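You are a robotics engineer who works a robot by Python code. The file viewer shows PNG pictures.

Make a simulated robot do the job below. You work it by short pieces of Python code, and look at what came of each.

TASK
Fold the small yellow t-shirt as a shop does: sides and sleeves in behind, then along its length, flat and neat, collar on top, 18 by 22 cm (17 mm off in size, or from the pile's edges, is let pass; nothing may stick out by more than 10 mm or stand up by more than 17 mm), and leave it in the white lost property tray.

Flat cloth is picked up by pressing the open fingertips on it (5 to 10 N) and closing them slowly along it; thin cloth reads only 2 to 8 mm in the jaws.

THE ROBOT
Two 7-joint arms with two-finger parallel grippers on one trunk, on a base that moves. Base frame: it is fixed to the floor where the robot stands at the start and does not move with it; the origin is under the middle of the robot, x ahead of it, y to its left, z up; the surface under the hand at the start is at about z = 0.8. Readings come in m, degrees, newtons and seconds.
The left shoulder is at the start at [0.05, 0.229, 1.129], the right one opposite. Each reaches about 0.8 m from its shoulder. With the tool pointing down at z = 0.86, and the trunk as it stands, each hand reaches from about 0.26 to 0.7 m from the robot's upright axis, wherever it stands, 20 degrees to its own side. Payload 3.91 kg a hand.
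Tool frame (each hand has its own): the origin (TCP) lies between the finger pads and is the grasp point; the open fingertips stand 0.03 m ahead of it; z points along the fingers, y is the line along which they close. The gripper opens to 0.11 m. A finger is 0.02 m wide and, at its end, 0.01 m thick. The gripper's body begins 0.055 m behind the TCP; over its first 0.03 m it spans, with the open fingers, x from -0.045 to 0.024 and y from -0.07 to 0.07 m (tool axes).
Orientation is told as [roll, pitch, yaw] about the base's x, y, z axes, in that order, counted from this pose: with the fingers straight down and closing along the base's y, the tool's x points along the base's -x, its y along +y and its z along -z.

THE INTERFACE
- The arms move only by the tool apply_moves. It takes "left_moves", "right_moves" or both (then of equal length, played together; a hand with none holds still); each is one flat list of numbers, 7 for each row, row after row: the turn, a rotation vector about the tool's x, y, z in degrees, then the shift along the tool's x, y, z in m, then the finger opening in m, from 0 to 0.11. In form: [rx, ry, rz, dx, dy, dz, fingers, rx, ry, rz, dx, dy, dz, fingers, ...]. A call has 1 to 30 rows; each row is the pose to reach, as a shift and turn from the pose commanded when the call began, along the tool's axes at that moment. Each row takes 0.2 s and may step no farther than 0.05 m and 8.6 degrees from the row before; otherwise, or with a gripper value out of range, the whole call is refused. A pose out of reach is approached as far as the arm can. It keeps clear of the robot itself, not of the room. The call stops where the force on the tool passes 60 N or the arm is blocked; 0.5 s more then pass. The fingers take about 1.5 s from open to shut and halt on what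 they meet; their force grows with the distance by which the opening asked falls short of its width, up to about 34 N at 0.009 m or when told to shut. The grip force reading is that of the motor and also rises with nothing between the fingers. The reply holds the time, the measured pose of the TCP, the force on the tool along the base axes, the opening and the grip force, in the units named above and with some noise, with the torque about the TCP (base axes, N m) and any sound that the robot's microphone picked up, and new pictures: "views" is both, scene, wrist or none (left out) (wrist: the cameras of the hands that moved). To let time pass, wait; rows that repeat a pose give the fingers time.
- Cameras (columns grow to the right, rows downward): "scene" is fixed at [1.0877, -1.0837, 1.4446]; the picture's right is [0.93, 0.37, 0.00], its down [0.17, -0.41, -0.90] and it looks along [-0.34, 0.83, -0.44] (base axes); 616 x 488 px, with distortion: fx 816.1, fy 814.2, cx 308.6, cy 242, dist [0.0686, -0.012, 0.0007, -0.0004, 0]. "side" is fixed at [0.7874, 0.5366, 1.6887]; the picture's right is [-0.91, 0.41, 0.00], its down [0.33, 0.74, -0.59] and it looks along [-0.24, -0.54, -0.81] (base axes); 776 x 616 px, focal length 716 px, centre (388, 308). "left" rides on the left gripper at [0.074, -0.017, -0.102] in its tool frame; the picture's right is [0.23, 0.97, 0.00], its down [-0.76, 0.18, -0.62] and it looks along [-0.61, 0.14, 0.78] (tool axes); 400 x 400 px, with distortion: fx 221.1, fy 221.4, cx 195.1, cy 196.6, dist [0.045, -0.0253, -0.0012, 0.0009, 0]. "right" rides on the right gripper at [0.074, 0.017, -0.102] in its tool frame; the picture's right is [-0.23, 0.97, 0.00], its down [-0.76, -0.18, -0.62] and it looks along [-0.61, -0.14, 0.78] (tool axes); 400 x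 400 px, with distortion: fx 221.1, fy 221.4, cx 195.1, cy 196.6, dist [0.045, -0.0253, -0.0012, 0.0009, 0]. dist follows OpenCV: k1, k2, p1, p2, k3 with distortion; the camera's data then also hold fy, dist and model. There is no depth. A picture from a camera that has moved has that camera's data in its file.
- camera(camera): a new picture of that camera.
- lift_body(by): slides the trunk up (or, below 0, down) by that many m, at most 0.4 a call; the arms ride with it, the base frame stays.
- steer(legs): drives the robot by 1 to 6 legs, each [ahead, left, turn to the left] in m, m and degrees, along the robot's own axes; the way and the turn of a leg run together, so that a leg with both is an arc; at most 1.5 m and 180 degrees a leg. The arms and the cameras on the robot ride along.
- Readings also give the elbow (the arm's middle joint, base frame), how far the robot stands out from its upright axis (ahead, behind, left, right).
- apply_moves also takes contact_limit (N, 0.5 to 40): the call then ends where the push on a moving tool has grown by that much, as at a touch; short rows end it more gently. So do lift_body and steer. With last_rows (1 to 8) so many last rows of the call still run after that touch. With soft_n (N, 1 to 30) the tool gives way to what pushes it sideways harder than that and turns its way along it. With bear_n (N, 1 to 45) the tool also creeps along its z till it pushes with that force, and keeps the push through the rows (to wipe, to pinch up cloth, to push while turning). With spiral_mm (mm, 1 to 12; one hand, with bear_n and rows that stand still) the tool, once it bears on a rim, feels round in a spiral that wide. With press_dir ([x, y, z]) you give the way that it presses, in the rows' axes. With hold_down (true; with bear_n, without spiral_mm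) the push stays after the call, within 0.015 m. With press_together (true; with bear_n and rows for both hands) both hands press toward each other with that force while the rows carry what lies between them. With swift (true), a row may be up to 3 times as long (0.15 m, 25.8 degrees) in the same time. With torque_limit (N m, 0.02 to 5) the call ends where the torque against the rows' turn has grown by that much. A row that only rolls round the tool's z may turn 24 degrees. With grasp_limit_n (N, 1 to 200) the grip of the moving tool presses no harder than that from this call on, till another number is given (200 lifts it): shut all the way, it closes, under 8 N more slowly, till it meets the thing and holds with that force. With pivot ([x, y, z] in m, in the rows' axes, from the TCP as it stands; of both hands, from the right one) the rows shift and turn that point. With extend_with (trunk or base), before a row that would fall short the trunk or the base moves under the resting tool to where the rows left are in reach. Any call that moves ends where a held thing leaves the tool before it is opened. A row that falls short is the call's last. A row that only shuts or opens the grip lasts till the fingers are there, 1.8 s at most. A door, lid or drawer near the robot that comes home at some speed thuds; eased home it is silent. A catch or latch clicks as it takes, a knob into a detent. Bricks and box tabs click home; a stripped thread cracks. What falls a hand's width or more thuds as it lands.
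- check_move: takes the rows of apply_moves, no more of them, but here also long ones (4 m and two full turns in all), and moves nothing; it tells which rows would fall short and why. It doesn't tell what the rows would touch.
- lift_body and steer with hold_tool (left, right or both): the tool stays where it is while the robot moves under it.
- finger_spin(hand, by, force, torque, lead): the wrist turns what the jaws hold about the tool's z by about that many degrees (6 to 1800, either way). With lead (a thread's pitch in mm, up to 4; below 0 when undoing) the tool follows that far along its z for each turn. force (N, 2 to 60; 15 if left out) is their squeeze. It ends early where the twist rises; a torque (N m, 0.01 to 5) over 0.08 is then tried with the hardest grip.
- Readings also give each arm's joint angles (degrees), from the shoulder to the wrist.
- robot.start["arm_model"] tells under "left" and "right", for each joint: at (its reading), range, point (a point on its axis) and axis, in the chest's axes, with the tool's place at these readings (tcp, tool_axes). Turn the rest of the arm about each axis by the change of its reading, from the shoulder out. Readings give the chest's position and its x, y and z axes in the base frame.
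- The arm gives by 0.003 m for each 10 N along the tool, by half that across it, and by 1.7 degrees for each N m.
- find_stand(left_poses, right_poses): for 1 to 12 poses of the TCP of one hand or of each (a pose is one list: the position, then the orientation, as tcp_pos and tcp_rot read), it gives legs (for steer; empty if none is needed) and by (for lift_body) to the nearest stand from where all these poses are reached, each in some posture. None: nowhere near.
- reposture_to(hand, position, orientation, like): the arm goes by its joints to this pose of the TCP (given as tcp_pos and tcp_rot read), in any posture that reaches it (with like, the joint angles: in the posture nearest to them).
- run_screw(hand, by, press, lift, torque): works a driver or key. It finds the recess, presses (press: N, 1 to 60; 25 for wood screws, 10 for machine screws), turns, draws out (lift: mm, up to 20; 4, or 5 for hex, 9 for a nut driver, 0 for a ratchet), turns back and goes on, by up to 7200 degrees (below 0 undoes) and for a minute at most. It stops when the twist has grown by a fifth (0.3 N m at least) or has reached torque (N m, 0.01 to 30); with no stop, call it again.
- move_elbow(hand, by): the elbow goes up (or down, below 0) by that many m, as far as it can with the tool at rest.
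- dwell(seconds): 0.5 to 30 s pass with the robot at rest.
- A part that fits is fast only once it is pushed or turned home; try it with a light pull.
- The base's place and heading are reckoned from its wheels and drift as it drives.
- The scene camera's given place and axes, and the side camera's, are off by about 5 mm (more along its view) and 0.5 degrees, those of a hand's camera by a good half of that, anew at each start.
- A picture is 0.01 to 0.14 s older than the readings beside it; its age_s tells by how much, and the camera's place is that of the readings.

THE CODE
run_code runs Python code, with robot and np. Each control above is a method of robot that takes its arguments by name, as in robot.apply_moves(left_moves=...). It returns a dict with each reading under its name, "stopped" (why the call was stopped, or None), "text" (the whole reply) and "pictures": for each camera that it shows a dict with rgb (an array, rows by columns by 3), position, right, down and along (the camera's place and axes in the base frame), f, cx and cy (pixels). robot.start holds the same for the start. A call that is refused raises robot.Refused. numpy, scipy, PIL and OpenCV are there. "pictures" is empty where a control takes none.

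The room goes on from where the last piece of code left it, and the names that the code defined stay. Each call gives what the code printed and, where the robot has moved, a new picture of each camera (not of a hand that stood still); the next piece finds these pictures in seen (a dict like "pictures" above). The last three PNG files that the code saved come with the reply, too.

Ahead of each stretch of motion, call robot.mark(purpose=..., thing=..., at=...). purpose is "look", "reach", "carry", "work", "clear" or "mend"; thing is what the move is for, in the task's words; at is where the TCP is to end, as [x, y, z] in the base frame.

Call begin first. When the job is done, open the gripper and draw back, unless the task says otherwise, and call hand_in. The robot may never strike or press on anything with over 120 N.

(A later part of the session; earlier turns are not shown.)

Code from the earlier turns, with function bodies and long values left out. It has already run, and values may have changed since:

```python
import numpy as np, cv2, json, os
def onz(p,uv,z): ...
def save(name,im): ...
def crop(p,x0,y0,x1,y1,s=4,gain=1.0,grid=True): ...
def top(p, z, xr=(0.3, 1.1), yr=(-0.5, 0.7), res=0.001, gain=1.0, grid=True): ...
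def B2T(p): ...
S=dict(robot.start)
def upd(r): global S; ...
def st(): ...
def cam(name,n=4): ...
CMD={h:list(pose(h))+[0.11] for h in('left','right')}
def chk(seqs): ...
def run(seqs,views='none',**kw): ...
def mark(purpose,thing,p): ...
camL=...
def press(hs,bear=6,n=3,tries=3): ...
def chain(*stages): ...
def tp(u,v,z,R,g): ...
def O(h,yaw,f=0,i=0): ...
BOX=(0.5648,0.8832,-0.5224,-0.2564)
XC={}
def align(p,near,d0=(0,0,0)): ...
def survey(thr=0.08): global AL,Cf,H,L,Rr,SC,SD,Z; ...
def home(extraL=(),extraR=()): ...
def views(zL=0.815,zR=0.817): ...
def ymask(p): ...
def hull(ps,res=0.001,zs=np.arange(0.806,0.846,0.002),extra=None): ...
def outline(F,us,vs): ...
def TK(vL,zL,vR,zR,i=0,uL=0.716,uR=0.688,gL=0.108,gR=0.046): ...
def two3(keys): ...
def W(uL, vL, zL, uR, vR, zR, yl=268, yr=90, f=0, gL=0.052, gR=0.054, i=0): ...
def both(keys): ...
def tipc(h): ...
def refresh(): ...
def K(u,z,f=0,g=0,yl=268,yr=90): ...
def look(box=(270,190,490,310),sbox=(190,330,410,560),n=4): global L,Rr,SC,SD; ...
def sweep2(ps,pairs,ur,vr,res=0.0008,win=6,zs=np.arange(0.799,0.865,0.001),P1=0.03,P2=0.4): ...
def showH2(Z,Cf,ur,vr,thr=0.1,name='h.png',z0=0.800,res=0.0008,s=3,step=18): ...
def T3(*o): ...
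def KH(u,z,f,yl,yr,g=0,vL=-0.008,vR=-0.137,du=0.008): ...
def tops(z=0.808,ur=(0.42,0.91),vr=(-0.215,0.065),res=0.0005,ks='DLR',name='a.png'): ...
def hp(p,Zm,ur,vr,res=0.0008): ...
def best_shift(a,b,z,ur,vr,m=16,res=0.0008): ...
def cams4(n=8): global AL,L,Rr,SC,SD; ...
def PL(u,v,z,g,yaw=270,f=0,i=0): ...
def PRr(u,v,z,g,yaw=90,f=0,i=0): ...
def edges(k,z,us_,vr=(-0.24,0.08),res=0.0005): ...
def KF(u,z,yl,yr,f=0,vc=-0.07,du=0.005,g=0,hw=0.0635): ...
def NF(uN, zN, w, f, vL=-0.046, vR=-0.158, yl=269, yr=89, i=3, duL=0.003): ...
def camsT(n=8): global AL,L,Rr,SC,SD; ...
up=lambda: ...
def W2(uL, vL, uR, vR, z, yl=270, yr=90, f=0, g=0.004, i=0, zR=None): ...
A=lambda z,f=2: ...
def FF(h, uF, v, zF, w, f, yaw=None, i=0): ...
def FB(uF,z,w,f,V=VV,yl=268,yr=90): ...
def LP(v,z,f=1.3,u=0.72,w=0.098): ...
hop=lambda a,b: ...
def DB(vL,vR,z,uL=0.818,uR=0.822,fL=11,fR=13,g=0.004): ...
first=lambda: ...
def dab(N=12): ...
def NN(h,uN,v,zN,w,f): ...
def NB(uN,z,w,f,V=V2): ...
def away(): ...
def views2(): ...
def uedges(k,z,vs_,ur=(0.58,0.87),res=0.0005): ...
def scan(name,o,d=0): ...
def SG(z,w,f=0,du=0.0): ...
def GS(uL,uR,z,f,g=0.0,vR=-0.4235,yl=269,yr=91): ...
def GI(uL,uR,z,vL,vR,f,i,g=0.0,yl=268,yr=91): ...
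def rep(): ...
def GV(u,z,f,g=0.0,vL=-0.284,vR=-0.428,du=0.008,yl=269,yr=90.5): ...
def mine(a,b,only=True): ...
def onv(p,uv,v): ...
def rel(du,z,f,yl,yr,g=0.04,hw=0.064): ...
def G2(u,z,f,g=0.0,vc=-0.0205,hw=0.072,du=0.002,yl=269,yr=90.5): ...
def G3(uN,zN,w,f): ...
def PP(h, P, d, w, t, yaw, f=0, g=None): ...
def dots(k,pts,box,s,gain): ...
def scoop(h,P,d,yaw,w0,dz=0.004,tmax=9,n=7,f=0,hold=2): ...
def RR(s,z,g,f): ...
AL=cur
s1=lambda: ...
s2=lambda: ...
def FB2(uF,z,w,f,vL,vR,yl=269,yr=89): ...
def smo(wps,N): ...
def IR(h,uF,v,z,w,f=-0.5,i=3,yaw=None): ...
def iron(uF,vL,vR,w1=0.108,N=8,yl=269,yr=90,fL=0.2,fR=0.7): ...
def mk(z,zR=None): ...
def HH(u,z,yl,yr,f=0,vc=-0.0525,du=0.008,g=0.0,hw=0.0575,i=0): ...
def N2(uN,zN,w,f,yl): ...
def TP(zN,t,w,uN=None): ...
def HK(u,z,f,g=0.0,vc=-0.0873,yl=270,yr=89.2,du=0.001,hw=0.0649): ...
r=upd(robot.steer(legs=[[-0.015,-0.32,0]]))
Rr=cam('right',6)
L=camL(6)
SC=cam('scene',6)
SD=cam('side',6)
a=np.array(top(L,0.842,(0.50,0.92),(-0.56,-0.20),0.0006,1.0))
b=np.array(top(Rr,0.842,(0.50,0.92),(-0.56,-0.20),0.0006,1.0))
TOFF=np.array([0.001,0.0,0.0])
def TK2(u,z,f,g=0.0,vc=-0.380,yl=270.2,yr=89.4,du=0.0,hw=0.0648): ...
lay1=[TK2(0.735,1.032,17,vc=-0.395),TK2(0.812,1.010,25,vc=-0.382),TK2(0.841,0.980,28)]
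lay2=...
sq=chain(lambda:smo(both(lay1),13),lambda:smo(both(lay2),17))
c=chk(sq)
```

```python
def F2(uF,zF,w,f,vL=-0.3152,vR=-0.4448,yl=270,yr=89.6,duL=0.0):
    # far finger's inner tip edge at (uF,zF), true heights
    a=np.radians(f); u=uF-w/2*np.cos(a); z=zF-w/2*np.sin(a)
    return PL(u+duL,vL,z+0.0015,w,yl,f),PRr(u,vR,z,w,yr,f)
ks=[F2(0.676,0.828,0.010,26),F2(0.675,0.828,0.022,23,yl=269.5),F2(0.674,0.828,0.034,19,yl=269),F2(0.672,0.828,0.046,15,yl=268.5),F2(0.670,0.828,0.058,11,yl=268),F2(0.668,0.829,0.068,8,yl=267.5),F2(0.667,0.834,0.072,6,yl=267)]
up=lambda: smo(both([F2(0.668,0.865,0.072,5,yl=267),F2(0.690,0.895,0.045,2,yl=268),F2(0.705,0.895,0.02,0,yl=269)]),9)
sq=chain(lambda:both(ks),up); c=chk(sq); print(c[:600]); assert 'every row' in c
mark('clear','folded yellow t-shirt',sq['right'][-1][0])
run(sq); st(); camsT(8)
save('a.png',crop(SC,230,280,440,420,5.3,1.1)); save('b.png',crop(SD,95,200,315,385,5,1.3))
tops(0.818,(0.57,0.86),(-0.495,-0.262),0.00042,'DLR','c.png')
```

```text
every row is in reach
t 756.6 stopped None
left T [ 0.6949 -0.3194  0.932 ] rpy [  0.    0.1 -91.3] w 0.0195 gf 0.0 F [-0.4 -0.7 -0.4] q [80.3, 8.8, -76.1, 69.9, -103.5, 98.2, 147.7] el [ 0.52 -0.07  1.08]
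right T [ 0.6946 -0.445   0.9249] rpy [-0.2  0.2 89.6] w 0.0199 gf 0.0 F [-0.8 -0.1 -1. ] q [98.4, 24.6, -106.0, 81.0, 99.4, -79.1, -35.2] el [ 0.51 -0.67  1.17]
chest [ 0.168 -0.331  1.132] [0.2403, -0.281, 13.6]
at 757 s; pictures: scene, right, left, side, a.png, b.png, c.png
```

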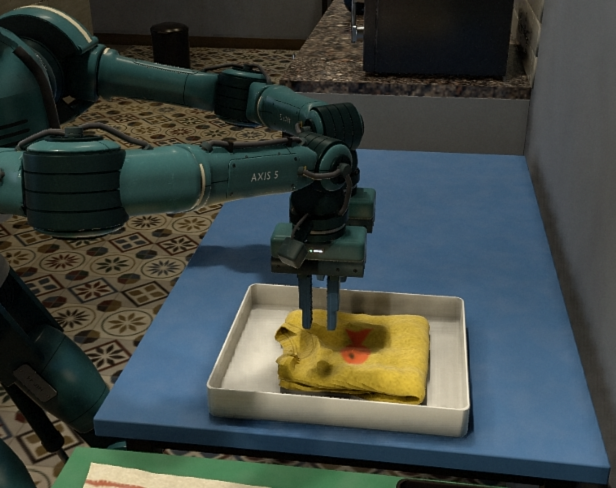

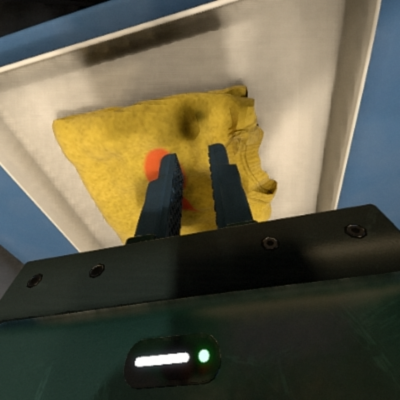

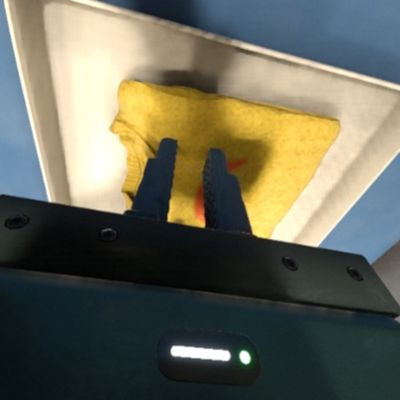

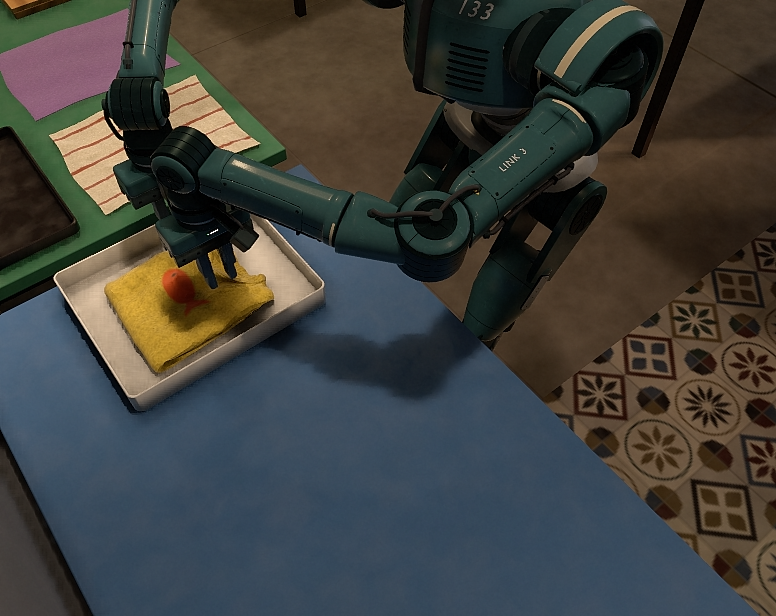

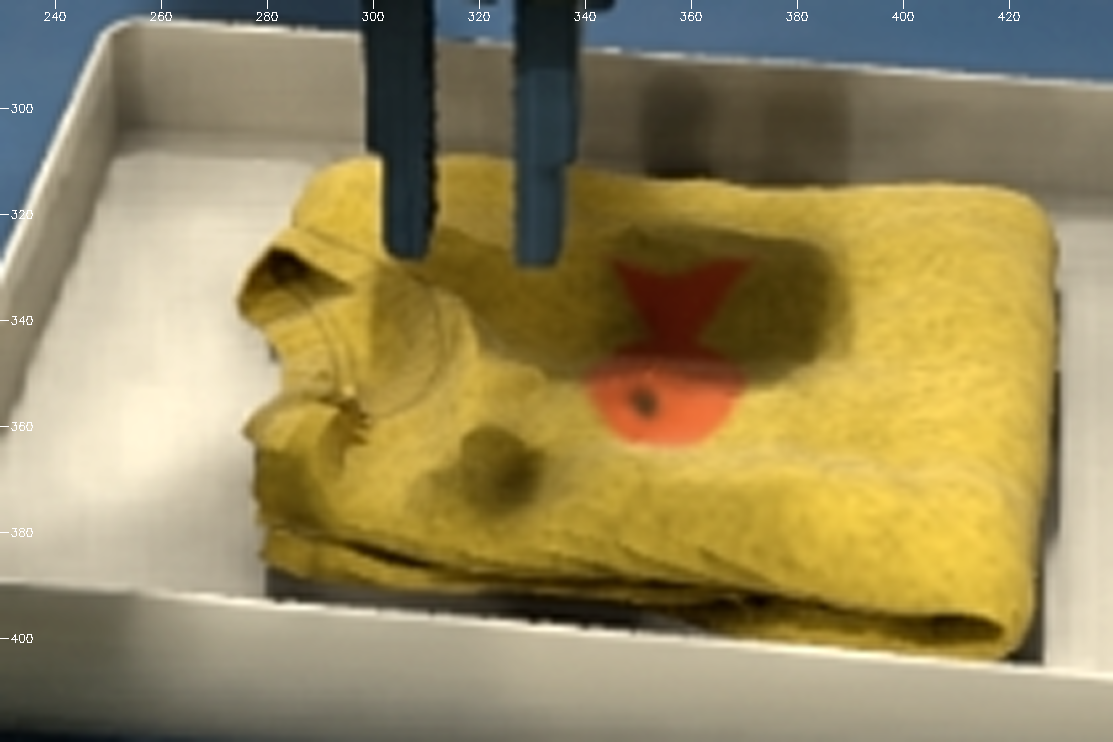

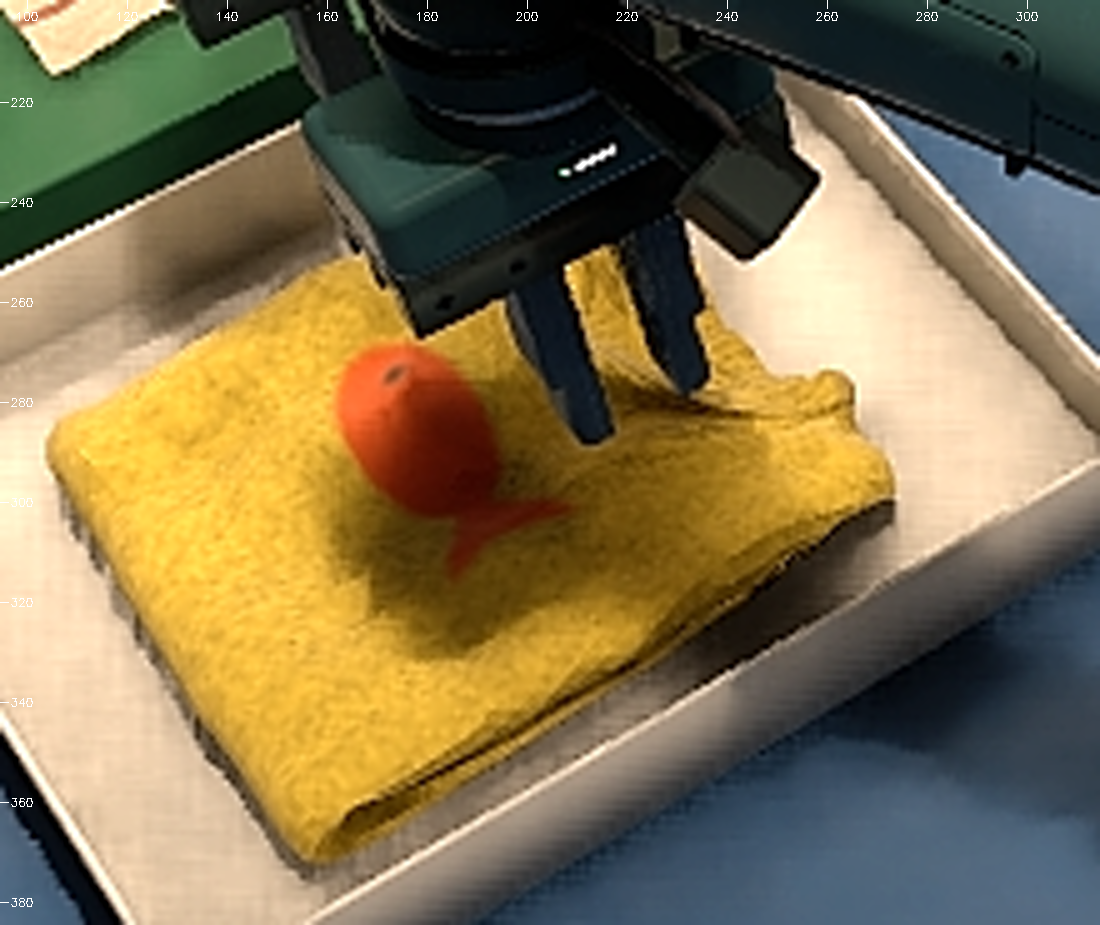

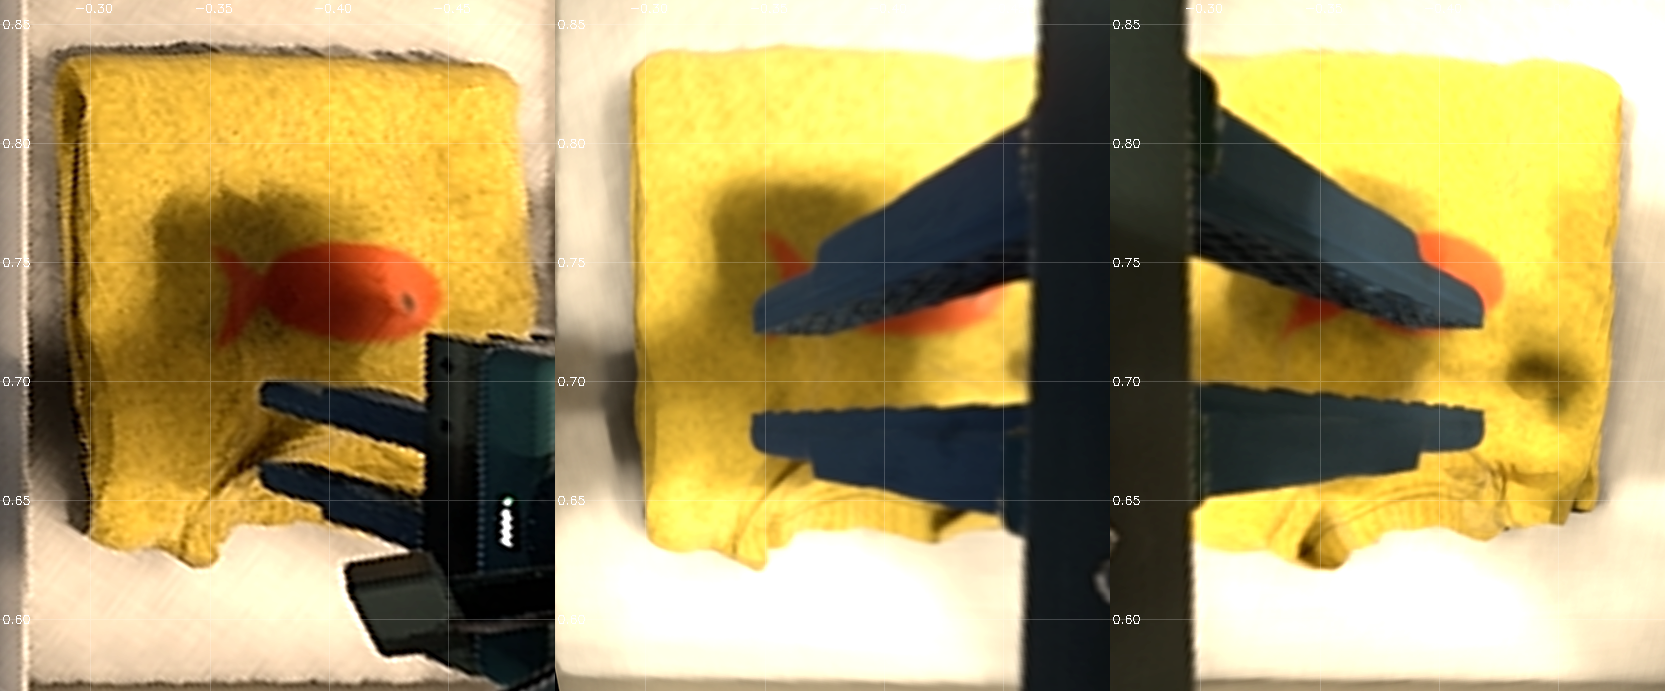

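```python
camsT(16)
save('a.png',crop(SC,265,305,345,400,11,1.1))
save('b.png',np.hstack([crop(Rr,200,70,295,230,6.5,1.25),crop(L,95,70,175,230,6.5,1.05)]))
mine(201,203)
```

```text
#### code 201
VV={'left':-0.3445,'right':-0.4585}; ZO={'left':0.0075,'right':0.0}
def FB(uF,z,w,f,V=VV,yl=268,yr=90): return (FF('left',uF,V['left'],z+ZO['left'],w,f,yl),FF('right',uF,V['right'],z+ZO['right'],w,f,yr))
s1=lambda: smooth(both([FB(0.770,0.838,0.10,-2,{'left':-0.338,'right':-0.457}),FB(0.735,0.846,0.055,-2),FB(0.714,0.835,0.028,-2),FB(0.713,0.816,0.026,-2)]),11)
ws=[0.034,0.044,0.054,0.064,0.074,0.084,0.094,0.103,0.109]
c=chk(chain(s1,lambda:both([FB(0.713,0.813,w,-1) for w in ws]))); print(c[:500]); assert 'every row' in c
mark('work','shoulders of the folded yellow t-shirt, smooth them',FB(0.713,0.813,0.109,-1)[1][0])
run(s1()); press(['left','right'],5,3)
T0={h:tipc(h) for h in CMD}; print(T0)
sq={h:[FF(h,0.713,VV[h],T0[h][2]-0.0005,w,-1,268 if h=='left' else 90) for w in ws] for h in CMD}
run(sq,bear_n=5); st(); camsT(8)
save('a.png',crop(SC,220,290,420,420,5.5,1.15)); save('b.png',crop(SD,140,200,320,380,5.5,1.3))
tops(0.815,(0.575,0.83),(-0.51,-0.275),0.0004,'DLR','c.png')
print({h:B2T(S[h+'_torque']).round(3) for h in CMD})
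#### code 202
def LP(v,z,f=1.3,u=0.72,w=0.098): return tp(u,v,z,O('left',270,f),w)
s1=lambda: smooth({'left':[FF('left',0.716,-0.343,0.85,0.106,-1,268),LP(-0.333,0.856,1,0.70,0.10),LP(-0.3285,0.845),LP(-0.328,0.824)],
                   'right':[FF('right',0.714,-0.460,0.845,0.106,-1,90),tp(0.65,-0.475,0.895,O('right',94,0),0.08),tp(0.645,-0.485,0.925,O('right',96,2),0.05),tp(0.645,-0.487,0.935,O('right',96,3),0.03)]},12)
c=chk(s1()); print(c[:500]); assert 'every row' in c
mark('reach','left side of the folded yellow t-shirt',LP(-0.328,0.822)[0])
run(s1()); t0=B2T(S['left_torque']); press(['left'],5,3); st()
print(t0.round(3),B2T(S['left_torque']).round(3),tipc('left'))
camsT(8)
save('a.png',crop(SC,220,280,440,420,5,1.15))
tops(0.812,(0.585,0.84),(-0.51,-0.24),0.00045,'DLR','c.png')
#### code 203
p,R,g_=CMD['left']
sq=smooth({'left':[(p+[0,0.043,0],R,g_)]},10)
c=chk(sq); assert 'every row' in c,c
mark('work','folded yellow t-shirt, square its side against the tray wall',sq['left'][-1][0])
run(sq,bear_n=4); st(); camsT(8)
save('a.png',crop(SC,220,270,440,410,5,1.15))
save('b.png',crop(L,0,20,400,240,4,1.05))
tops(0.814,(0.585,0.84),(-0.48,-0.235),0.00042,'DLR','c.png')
at 757 s; pictures: a.png, b.png
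```

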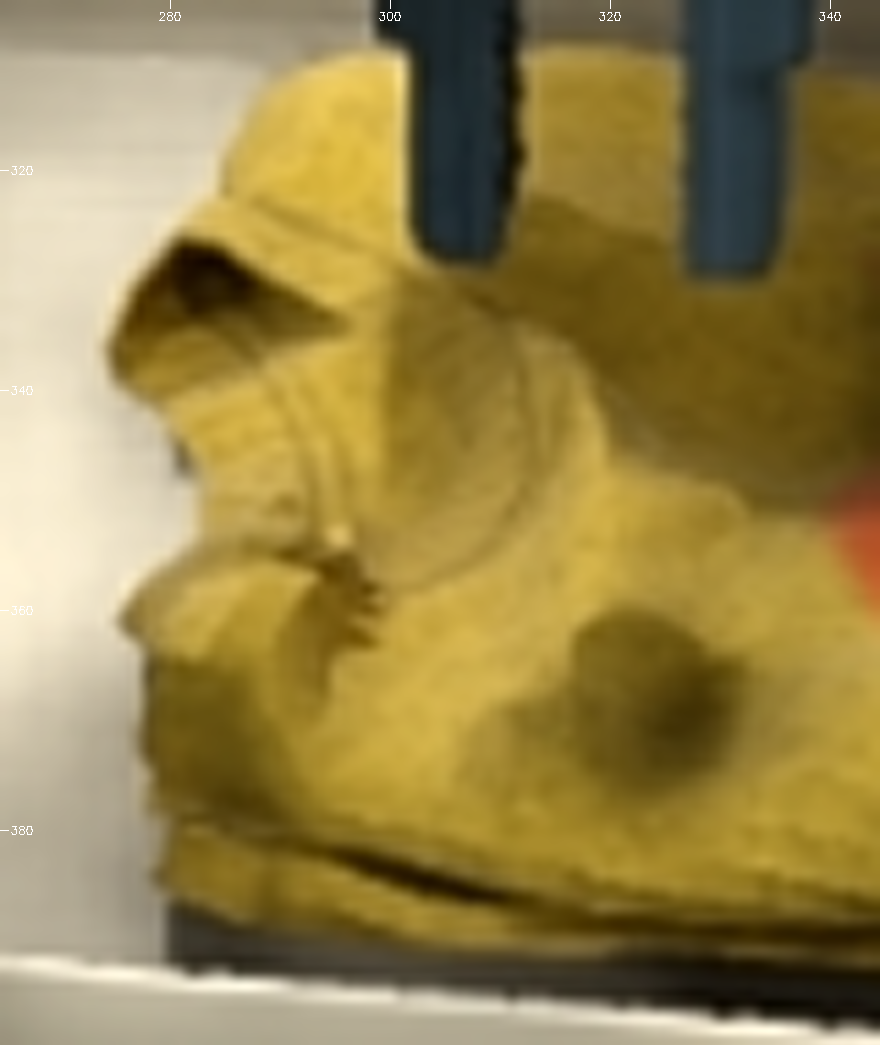

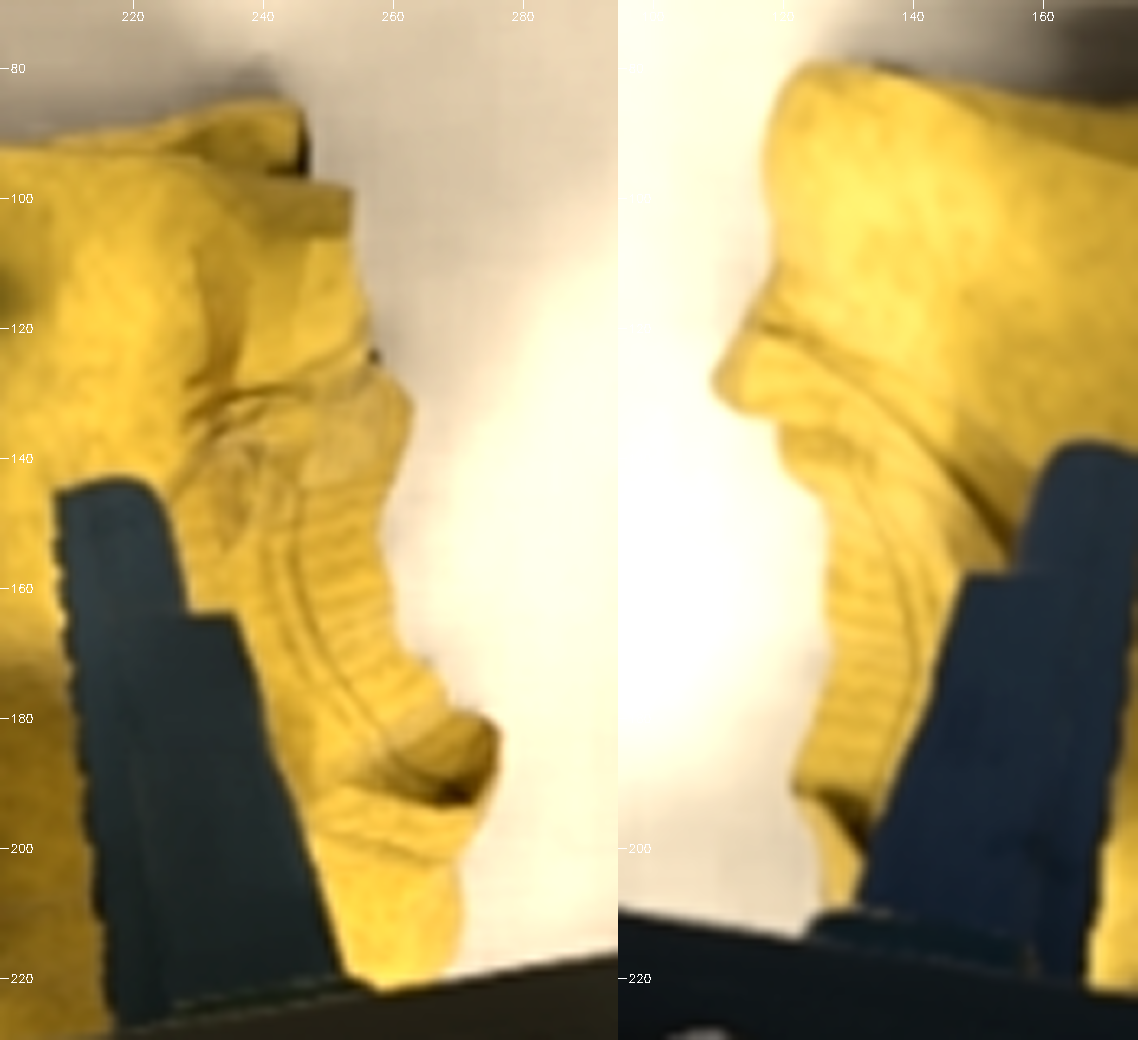

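```python
VV={'left':-0.3305,'right':-0.4405}; ZO={'left':0.0075,'right':0.0}
def FB(uF,z,w,f,V=None,yl=269,yr=90):
    V=V or VV
    return (FF('left',uF,V['left'],z+ZO['left'],w,f,yl),FF('right',uF,V['right'],z+ZO['right'],w,f,yr))
UF=0.716
s1=lambda: smo(both([FB(UF,0.845,0.020,-2),FB(UF,0.818,0.020,-2)]),8)
ws=[0.028,0.037,0.046,0.055,0.064,0.073,0.082,0.091,0.100,0.108]
c=chk(chain(s1,lambda:both([FB(UF,0.813,w,-1) for w in ws]))); print(c[:500]); assert 'every row' in c
mark('work','shoulders of the folded yellow t-shirt, smooth them',FB(UF,0.813,0.108,-1)[1][0])
run(s1()); press(['left','right'],5,3)
T0={h:tipc(h) for h in CMD}; print(T0,{h:B2T(S[h+'_torque']).round(3) for h in CMD})
sq={h:[FF(h,UF,VV[h],T0[h][2]-0.0004,w,-1,269 if h=='left' else 90) for w in ws] for h in CMD}
run(sq,bear_n=5); st(); camsT(8)
save('a.png',crop(SC,230,280,440,420,5.3,1.1)); save('b.png',crop(SD,95,200,315,385,5,1.3))
tops(0.815,(0.575,0.85),(-0.495,-0.262),0.00042,'DLR','c.png')
print({h:B2T(S[h+'_torque']).round(3) for h in CMD})
```

```text
every row is in reach
press {'left': (np.float64(0.8516), array([-0.1, -0.5,  3.1])), 'right': (np.float64(0.8443), array([-1.2, -0.3,  3.3]))}
{'left': array([ 0.70596081, -0.33090748,  0.82161521]), 'right': array([ 0.70693284, -0.44044204,  0.8143117 ])} {'left': array([ 0.061, -0.046,  0.01 ]), 'right': array([ 0.001, -0.124,  0.   ])}
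t 762.7 stopped None
left T [ 0.6637 -0.3309  0.8505] rpy [ -0.4  -0.1 -90.9] w 0.1076 gf 0.6 F [ 0.8 -0.4  4.5] q [72.1, 9.6, -80.6, 74.5, -108.2, 91.3, 152.5] el [ 0.51 -0.07  1.04]
right T [ 0.6636 -0.44    0.8431] rpy [ 0.8 -0.2 89.9] w 0.108 gf 0.6 F [ 0.3 -0.3  4.5] q [89.6, 25.7, -107.6, 85.8, 91.8, -72.5, -30.2] el [ 0.51 -0.68  1.12]
chest [ 0.168 -0.331  1.132] [0.2403, -0.281, 13.6]
{'left': array([ 0.062, -0.376,  0.02 ]), 'right': array([ 0.038, -0.473, -0.02 ])}
at 767 s; pictures: scene, right, left, side, a.png, b.png, c.png
```

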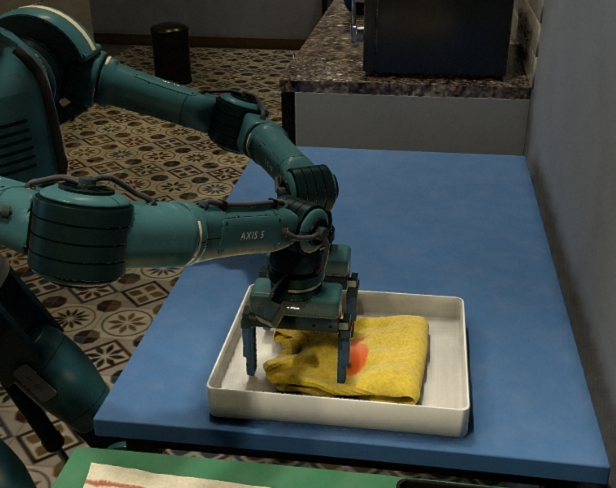

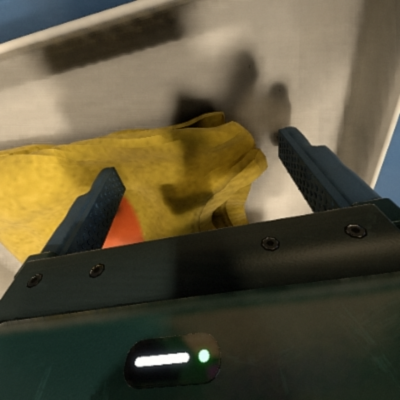

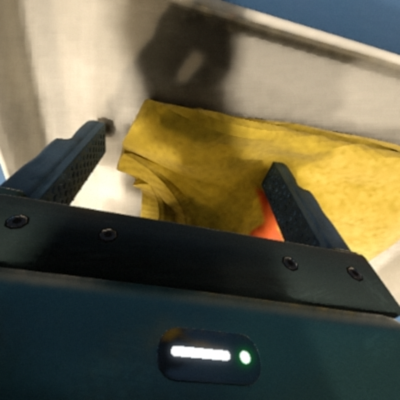

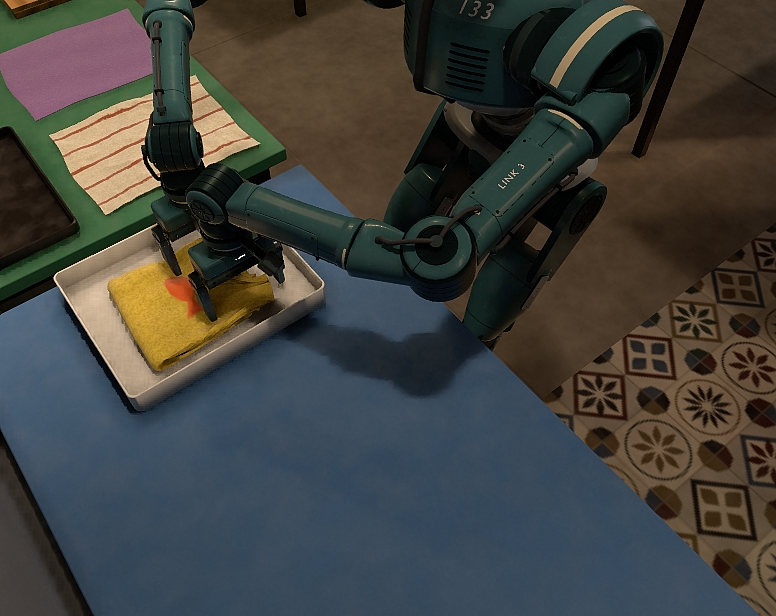

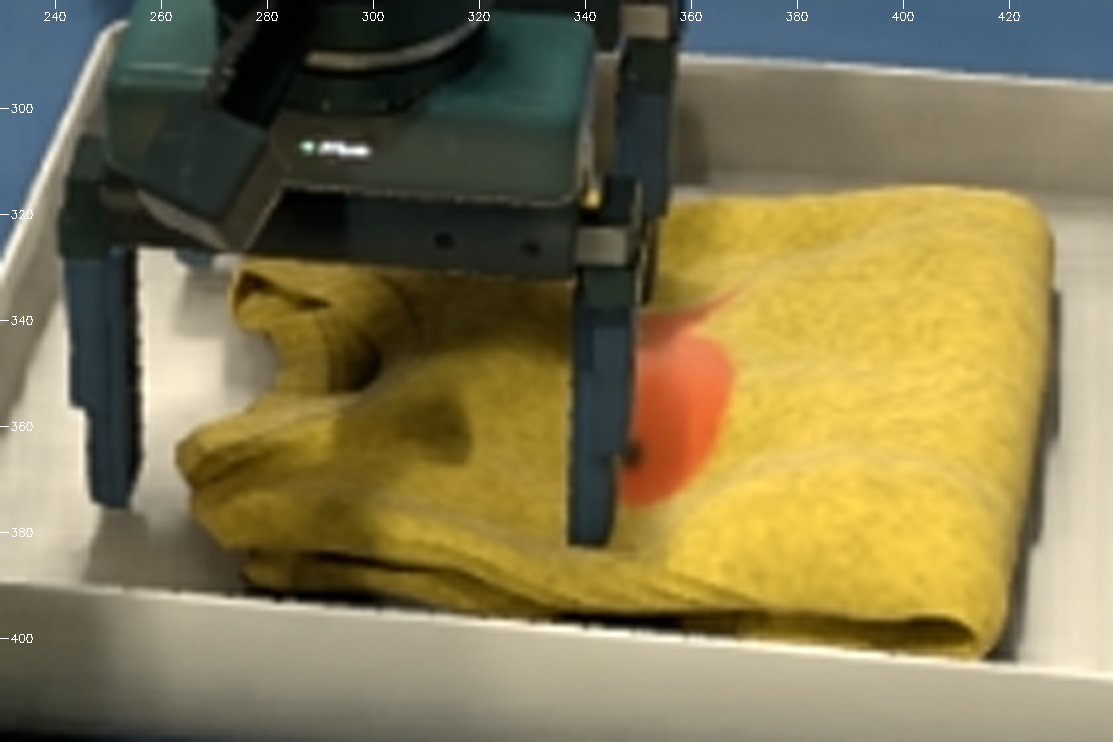

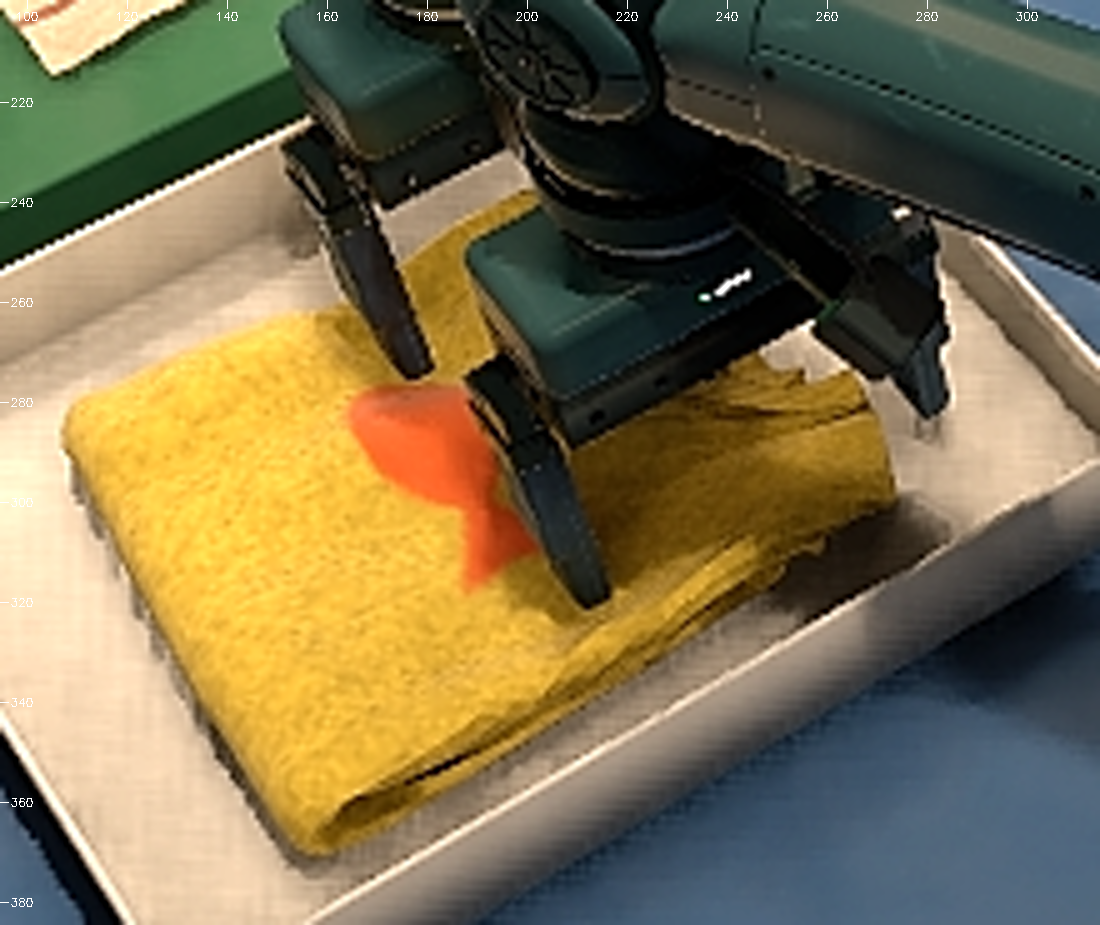

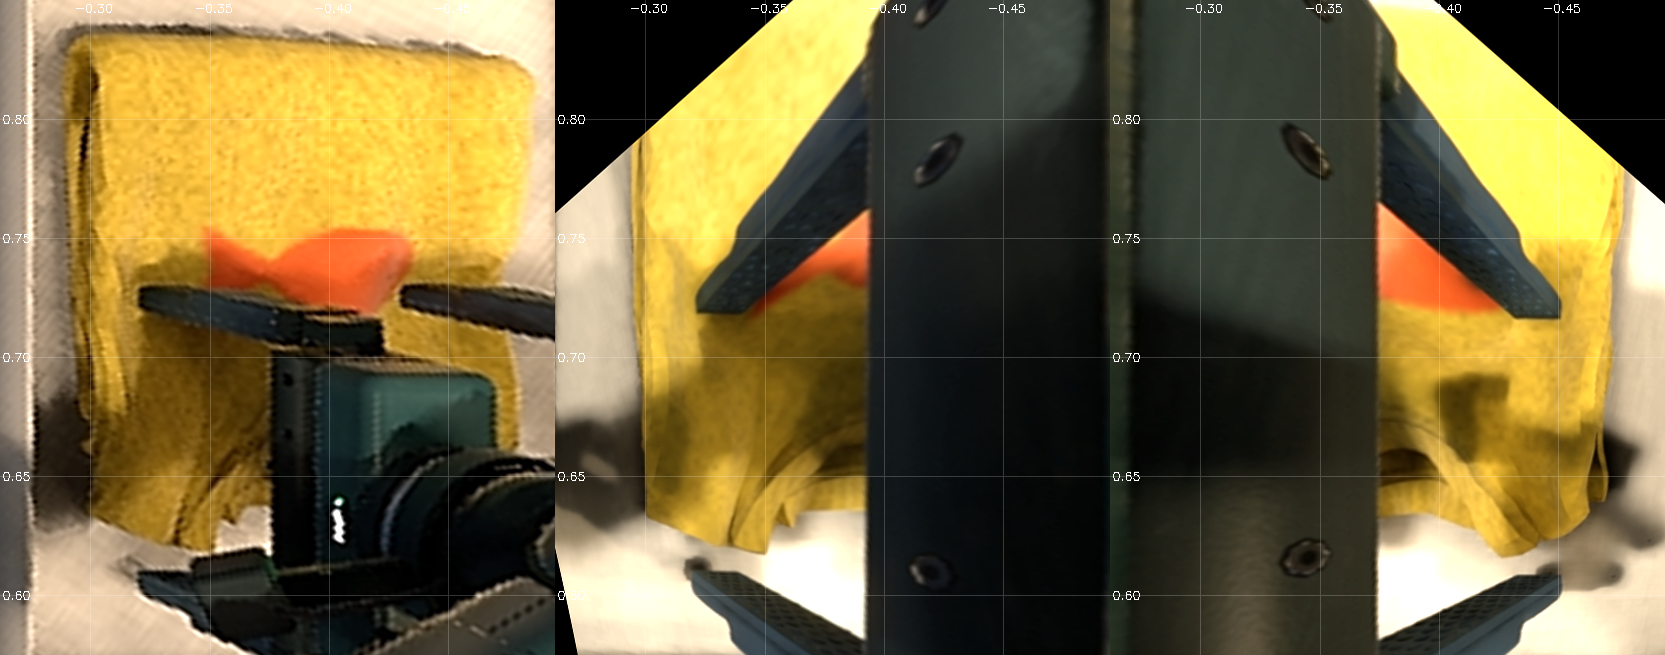

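```python
pL,RL0,gL=CMD['left']; pR,RR0,gR=CMD['right']
sq=smo({'left':[(pL+[0,0,0.045],RL0,gL),tp(0.64,-0.305,0.925,O('left',261,3),0.08),tp(0.60,-0.288,0.955,O('left',250,5),0.05)],
        'right':[(pR+[0,0,0.045],RR0,gR),tp(0.64,-0.465,0.92,O('right',97,3),0.08),tp(0.60,-0.484,0.95,O('right',106,5),0.05)]},12)
c=chk(sq); print(c[:500]); assert 'every row' in c
mark('clear','folded yellow t-shirt',sq['right'][-1][0])
run(sq); st()
UR=(0.595,0.86); VR=(-0.495,-0.275)
survey()
save('a.png',np.vstack([np.array(crop(SC,240,290,440,410,5.5,1.1))[:660,:1100],np.array(crop(SD,95,220,295,385,5.5,1.3))[:880,:1100]]))
ims=[np.array(top(AL[k],z,(0.595,0.855),(-0.495,-0.265),0.00038,g))[:680,:600] for k,g,z in (('L',0.9,0.82),('R',1.0,0.82),('D',1.2,0.818))]
save('b.png',np.hstack(ims))
```

```text
every row is in reach
t 770.2 stopped None
left T [ 0.5981 -0.2887  0.9836] rpy [   3.9    1.7 -109.8] w 0.0495 gf 0.1 F [-0.2 -0.8 -0.4] q [87.1, 22.4, -78.6, 102.7, -94.7, 100.1, 149.3] el [ 0.51 -0.    1.12]
right T [ 0.5977 -0.4841  0.9788] rpy [ -4.2   1.3 105.7] w 0.0519 gf 0.0 F [-0.8 -0.1 -0.6] q [105.7, 42.1, -101.4, 112.0, 96.3, -83.4, -37.1] el [ 0.45 -0.75  1.19]
chest [ 0.169 -0.332  1.129] [0.2403, -0.281, 13.6]
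L [ 0.0012  0.0013 -0.0106  0.0013  0.0019  0.0064] 33
R [-0.0005 -0.0008  0.0002 -0.0015 -0.0013  0.0005] 33
height pct [13. 21. 24. 28. 32. 35.]
at 770 s; pictures: scene, right, left, side, h.png, a.png, b.png
```

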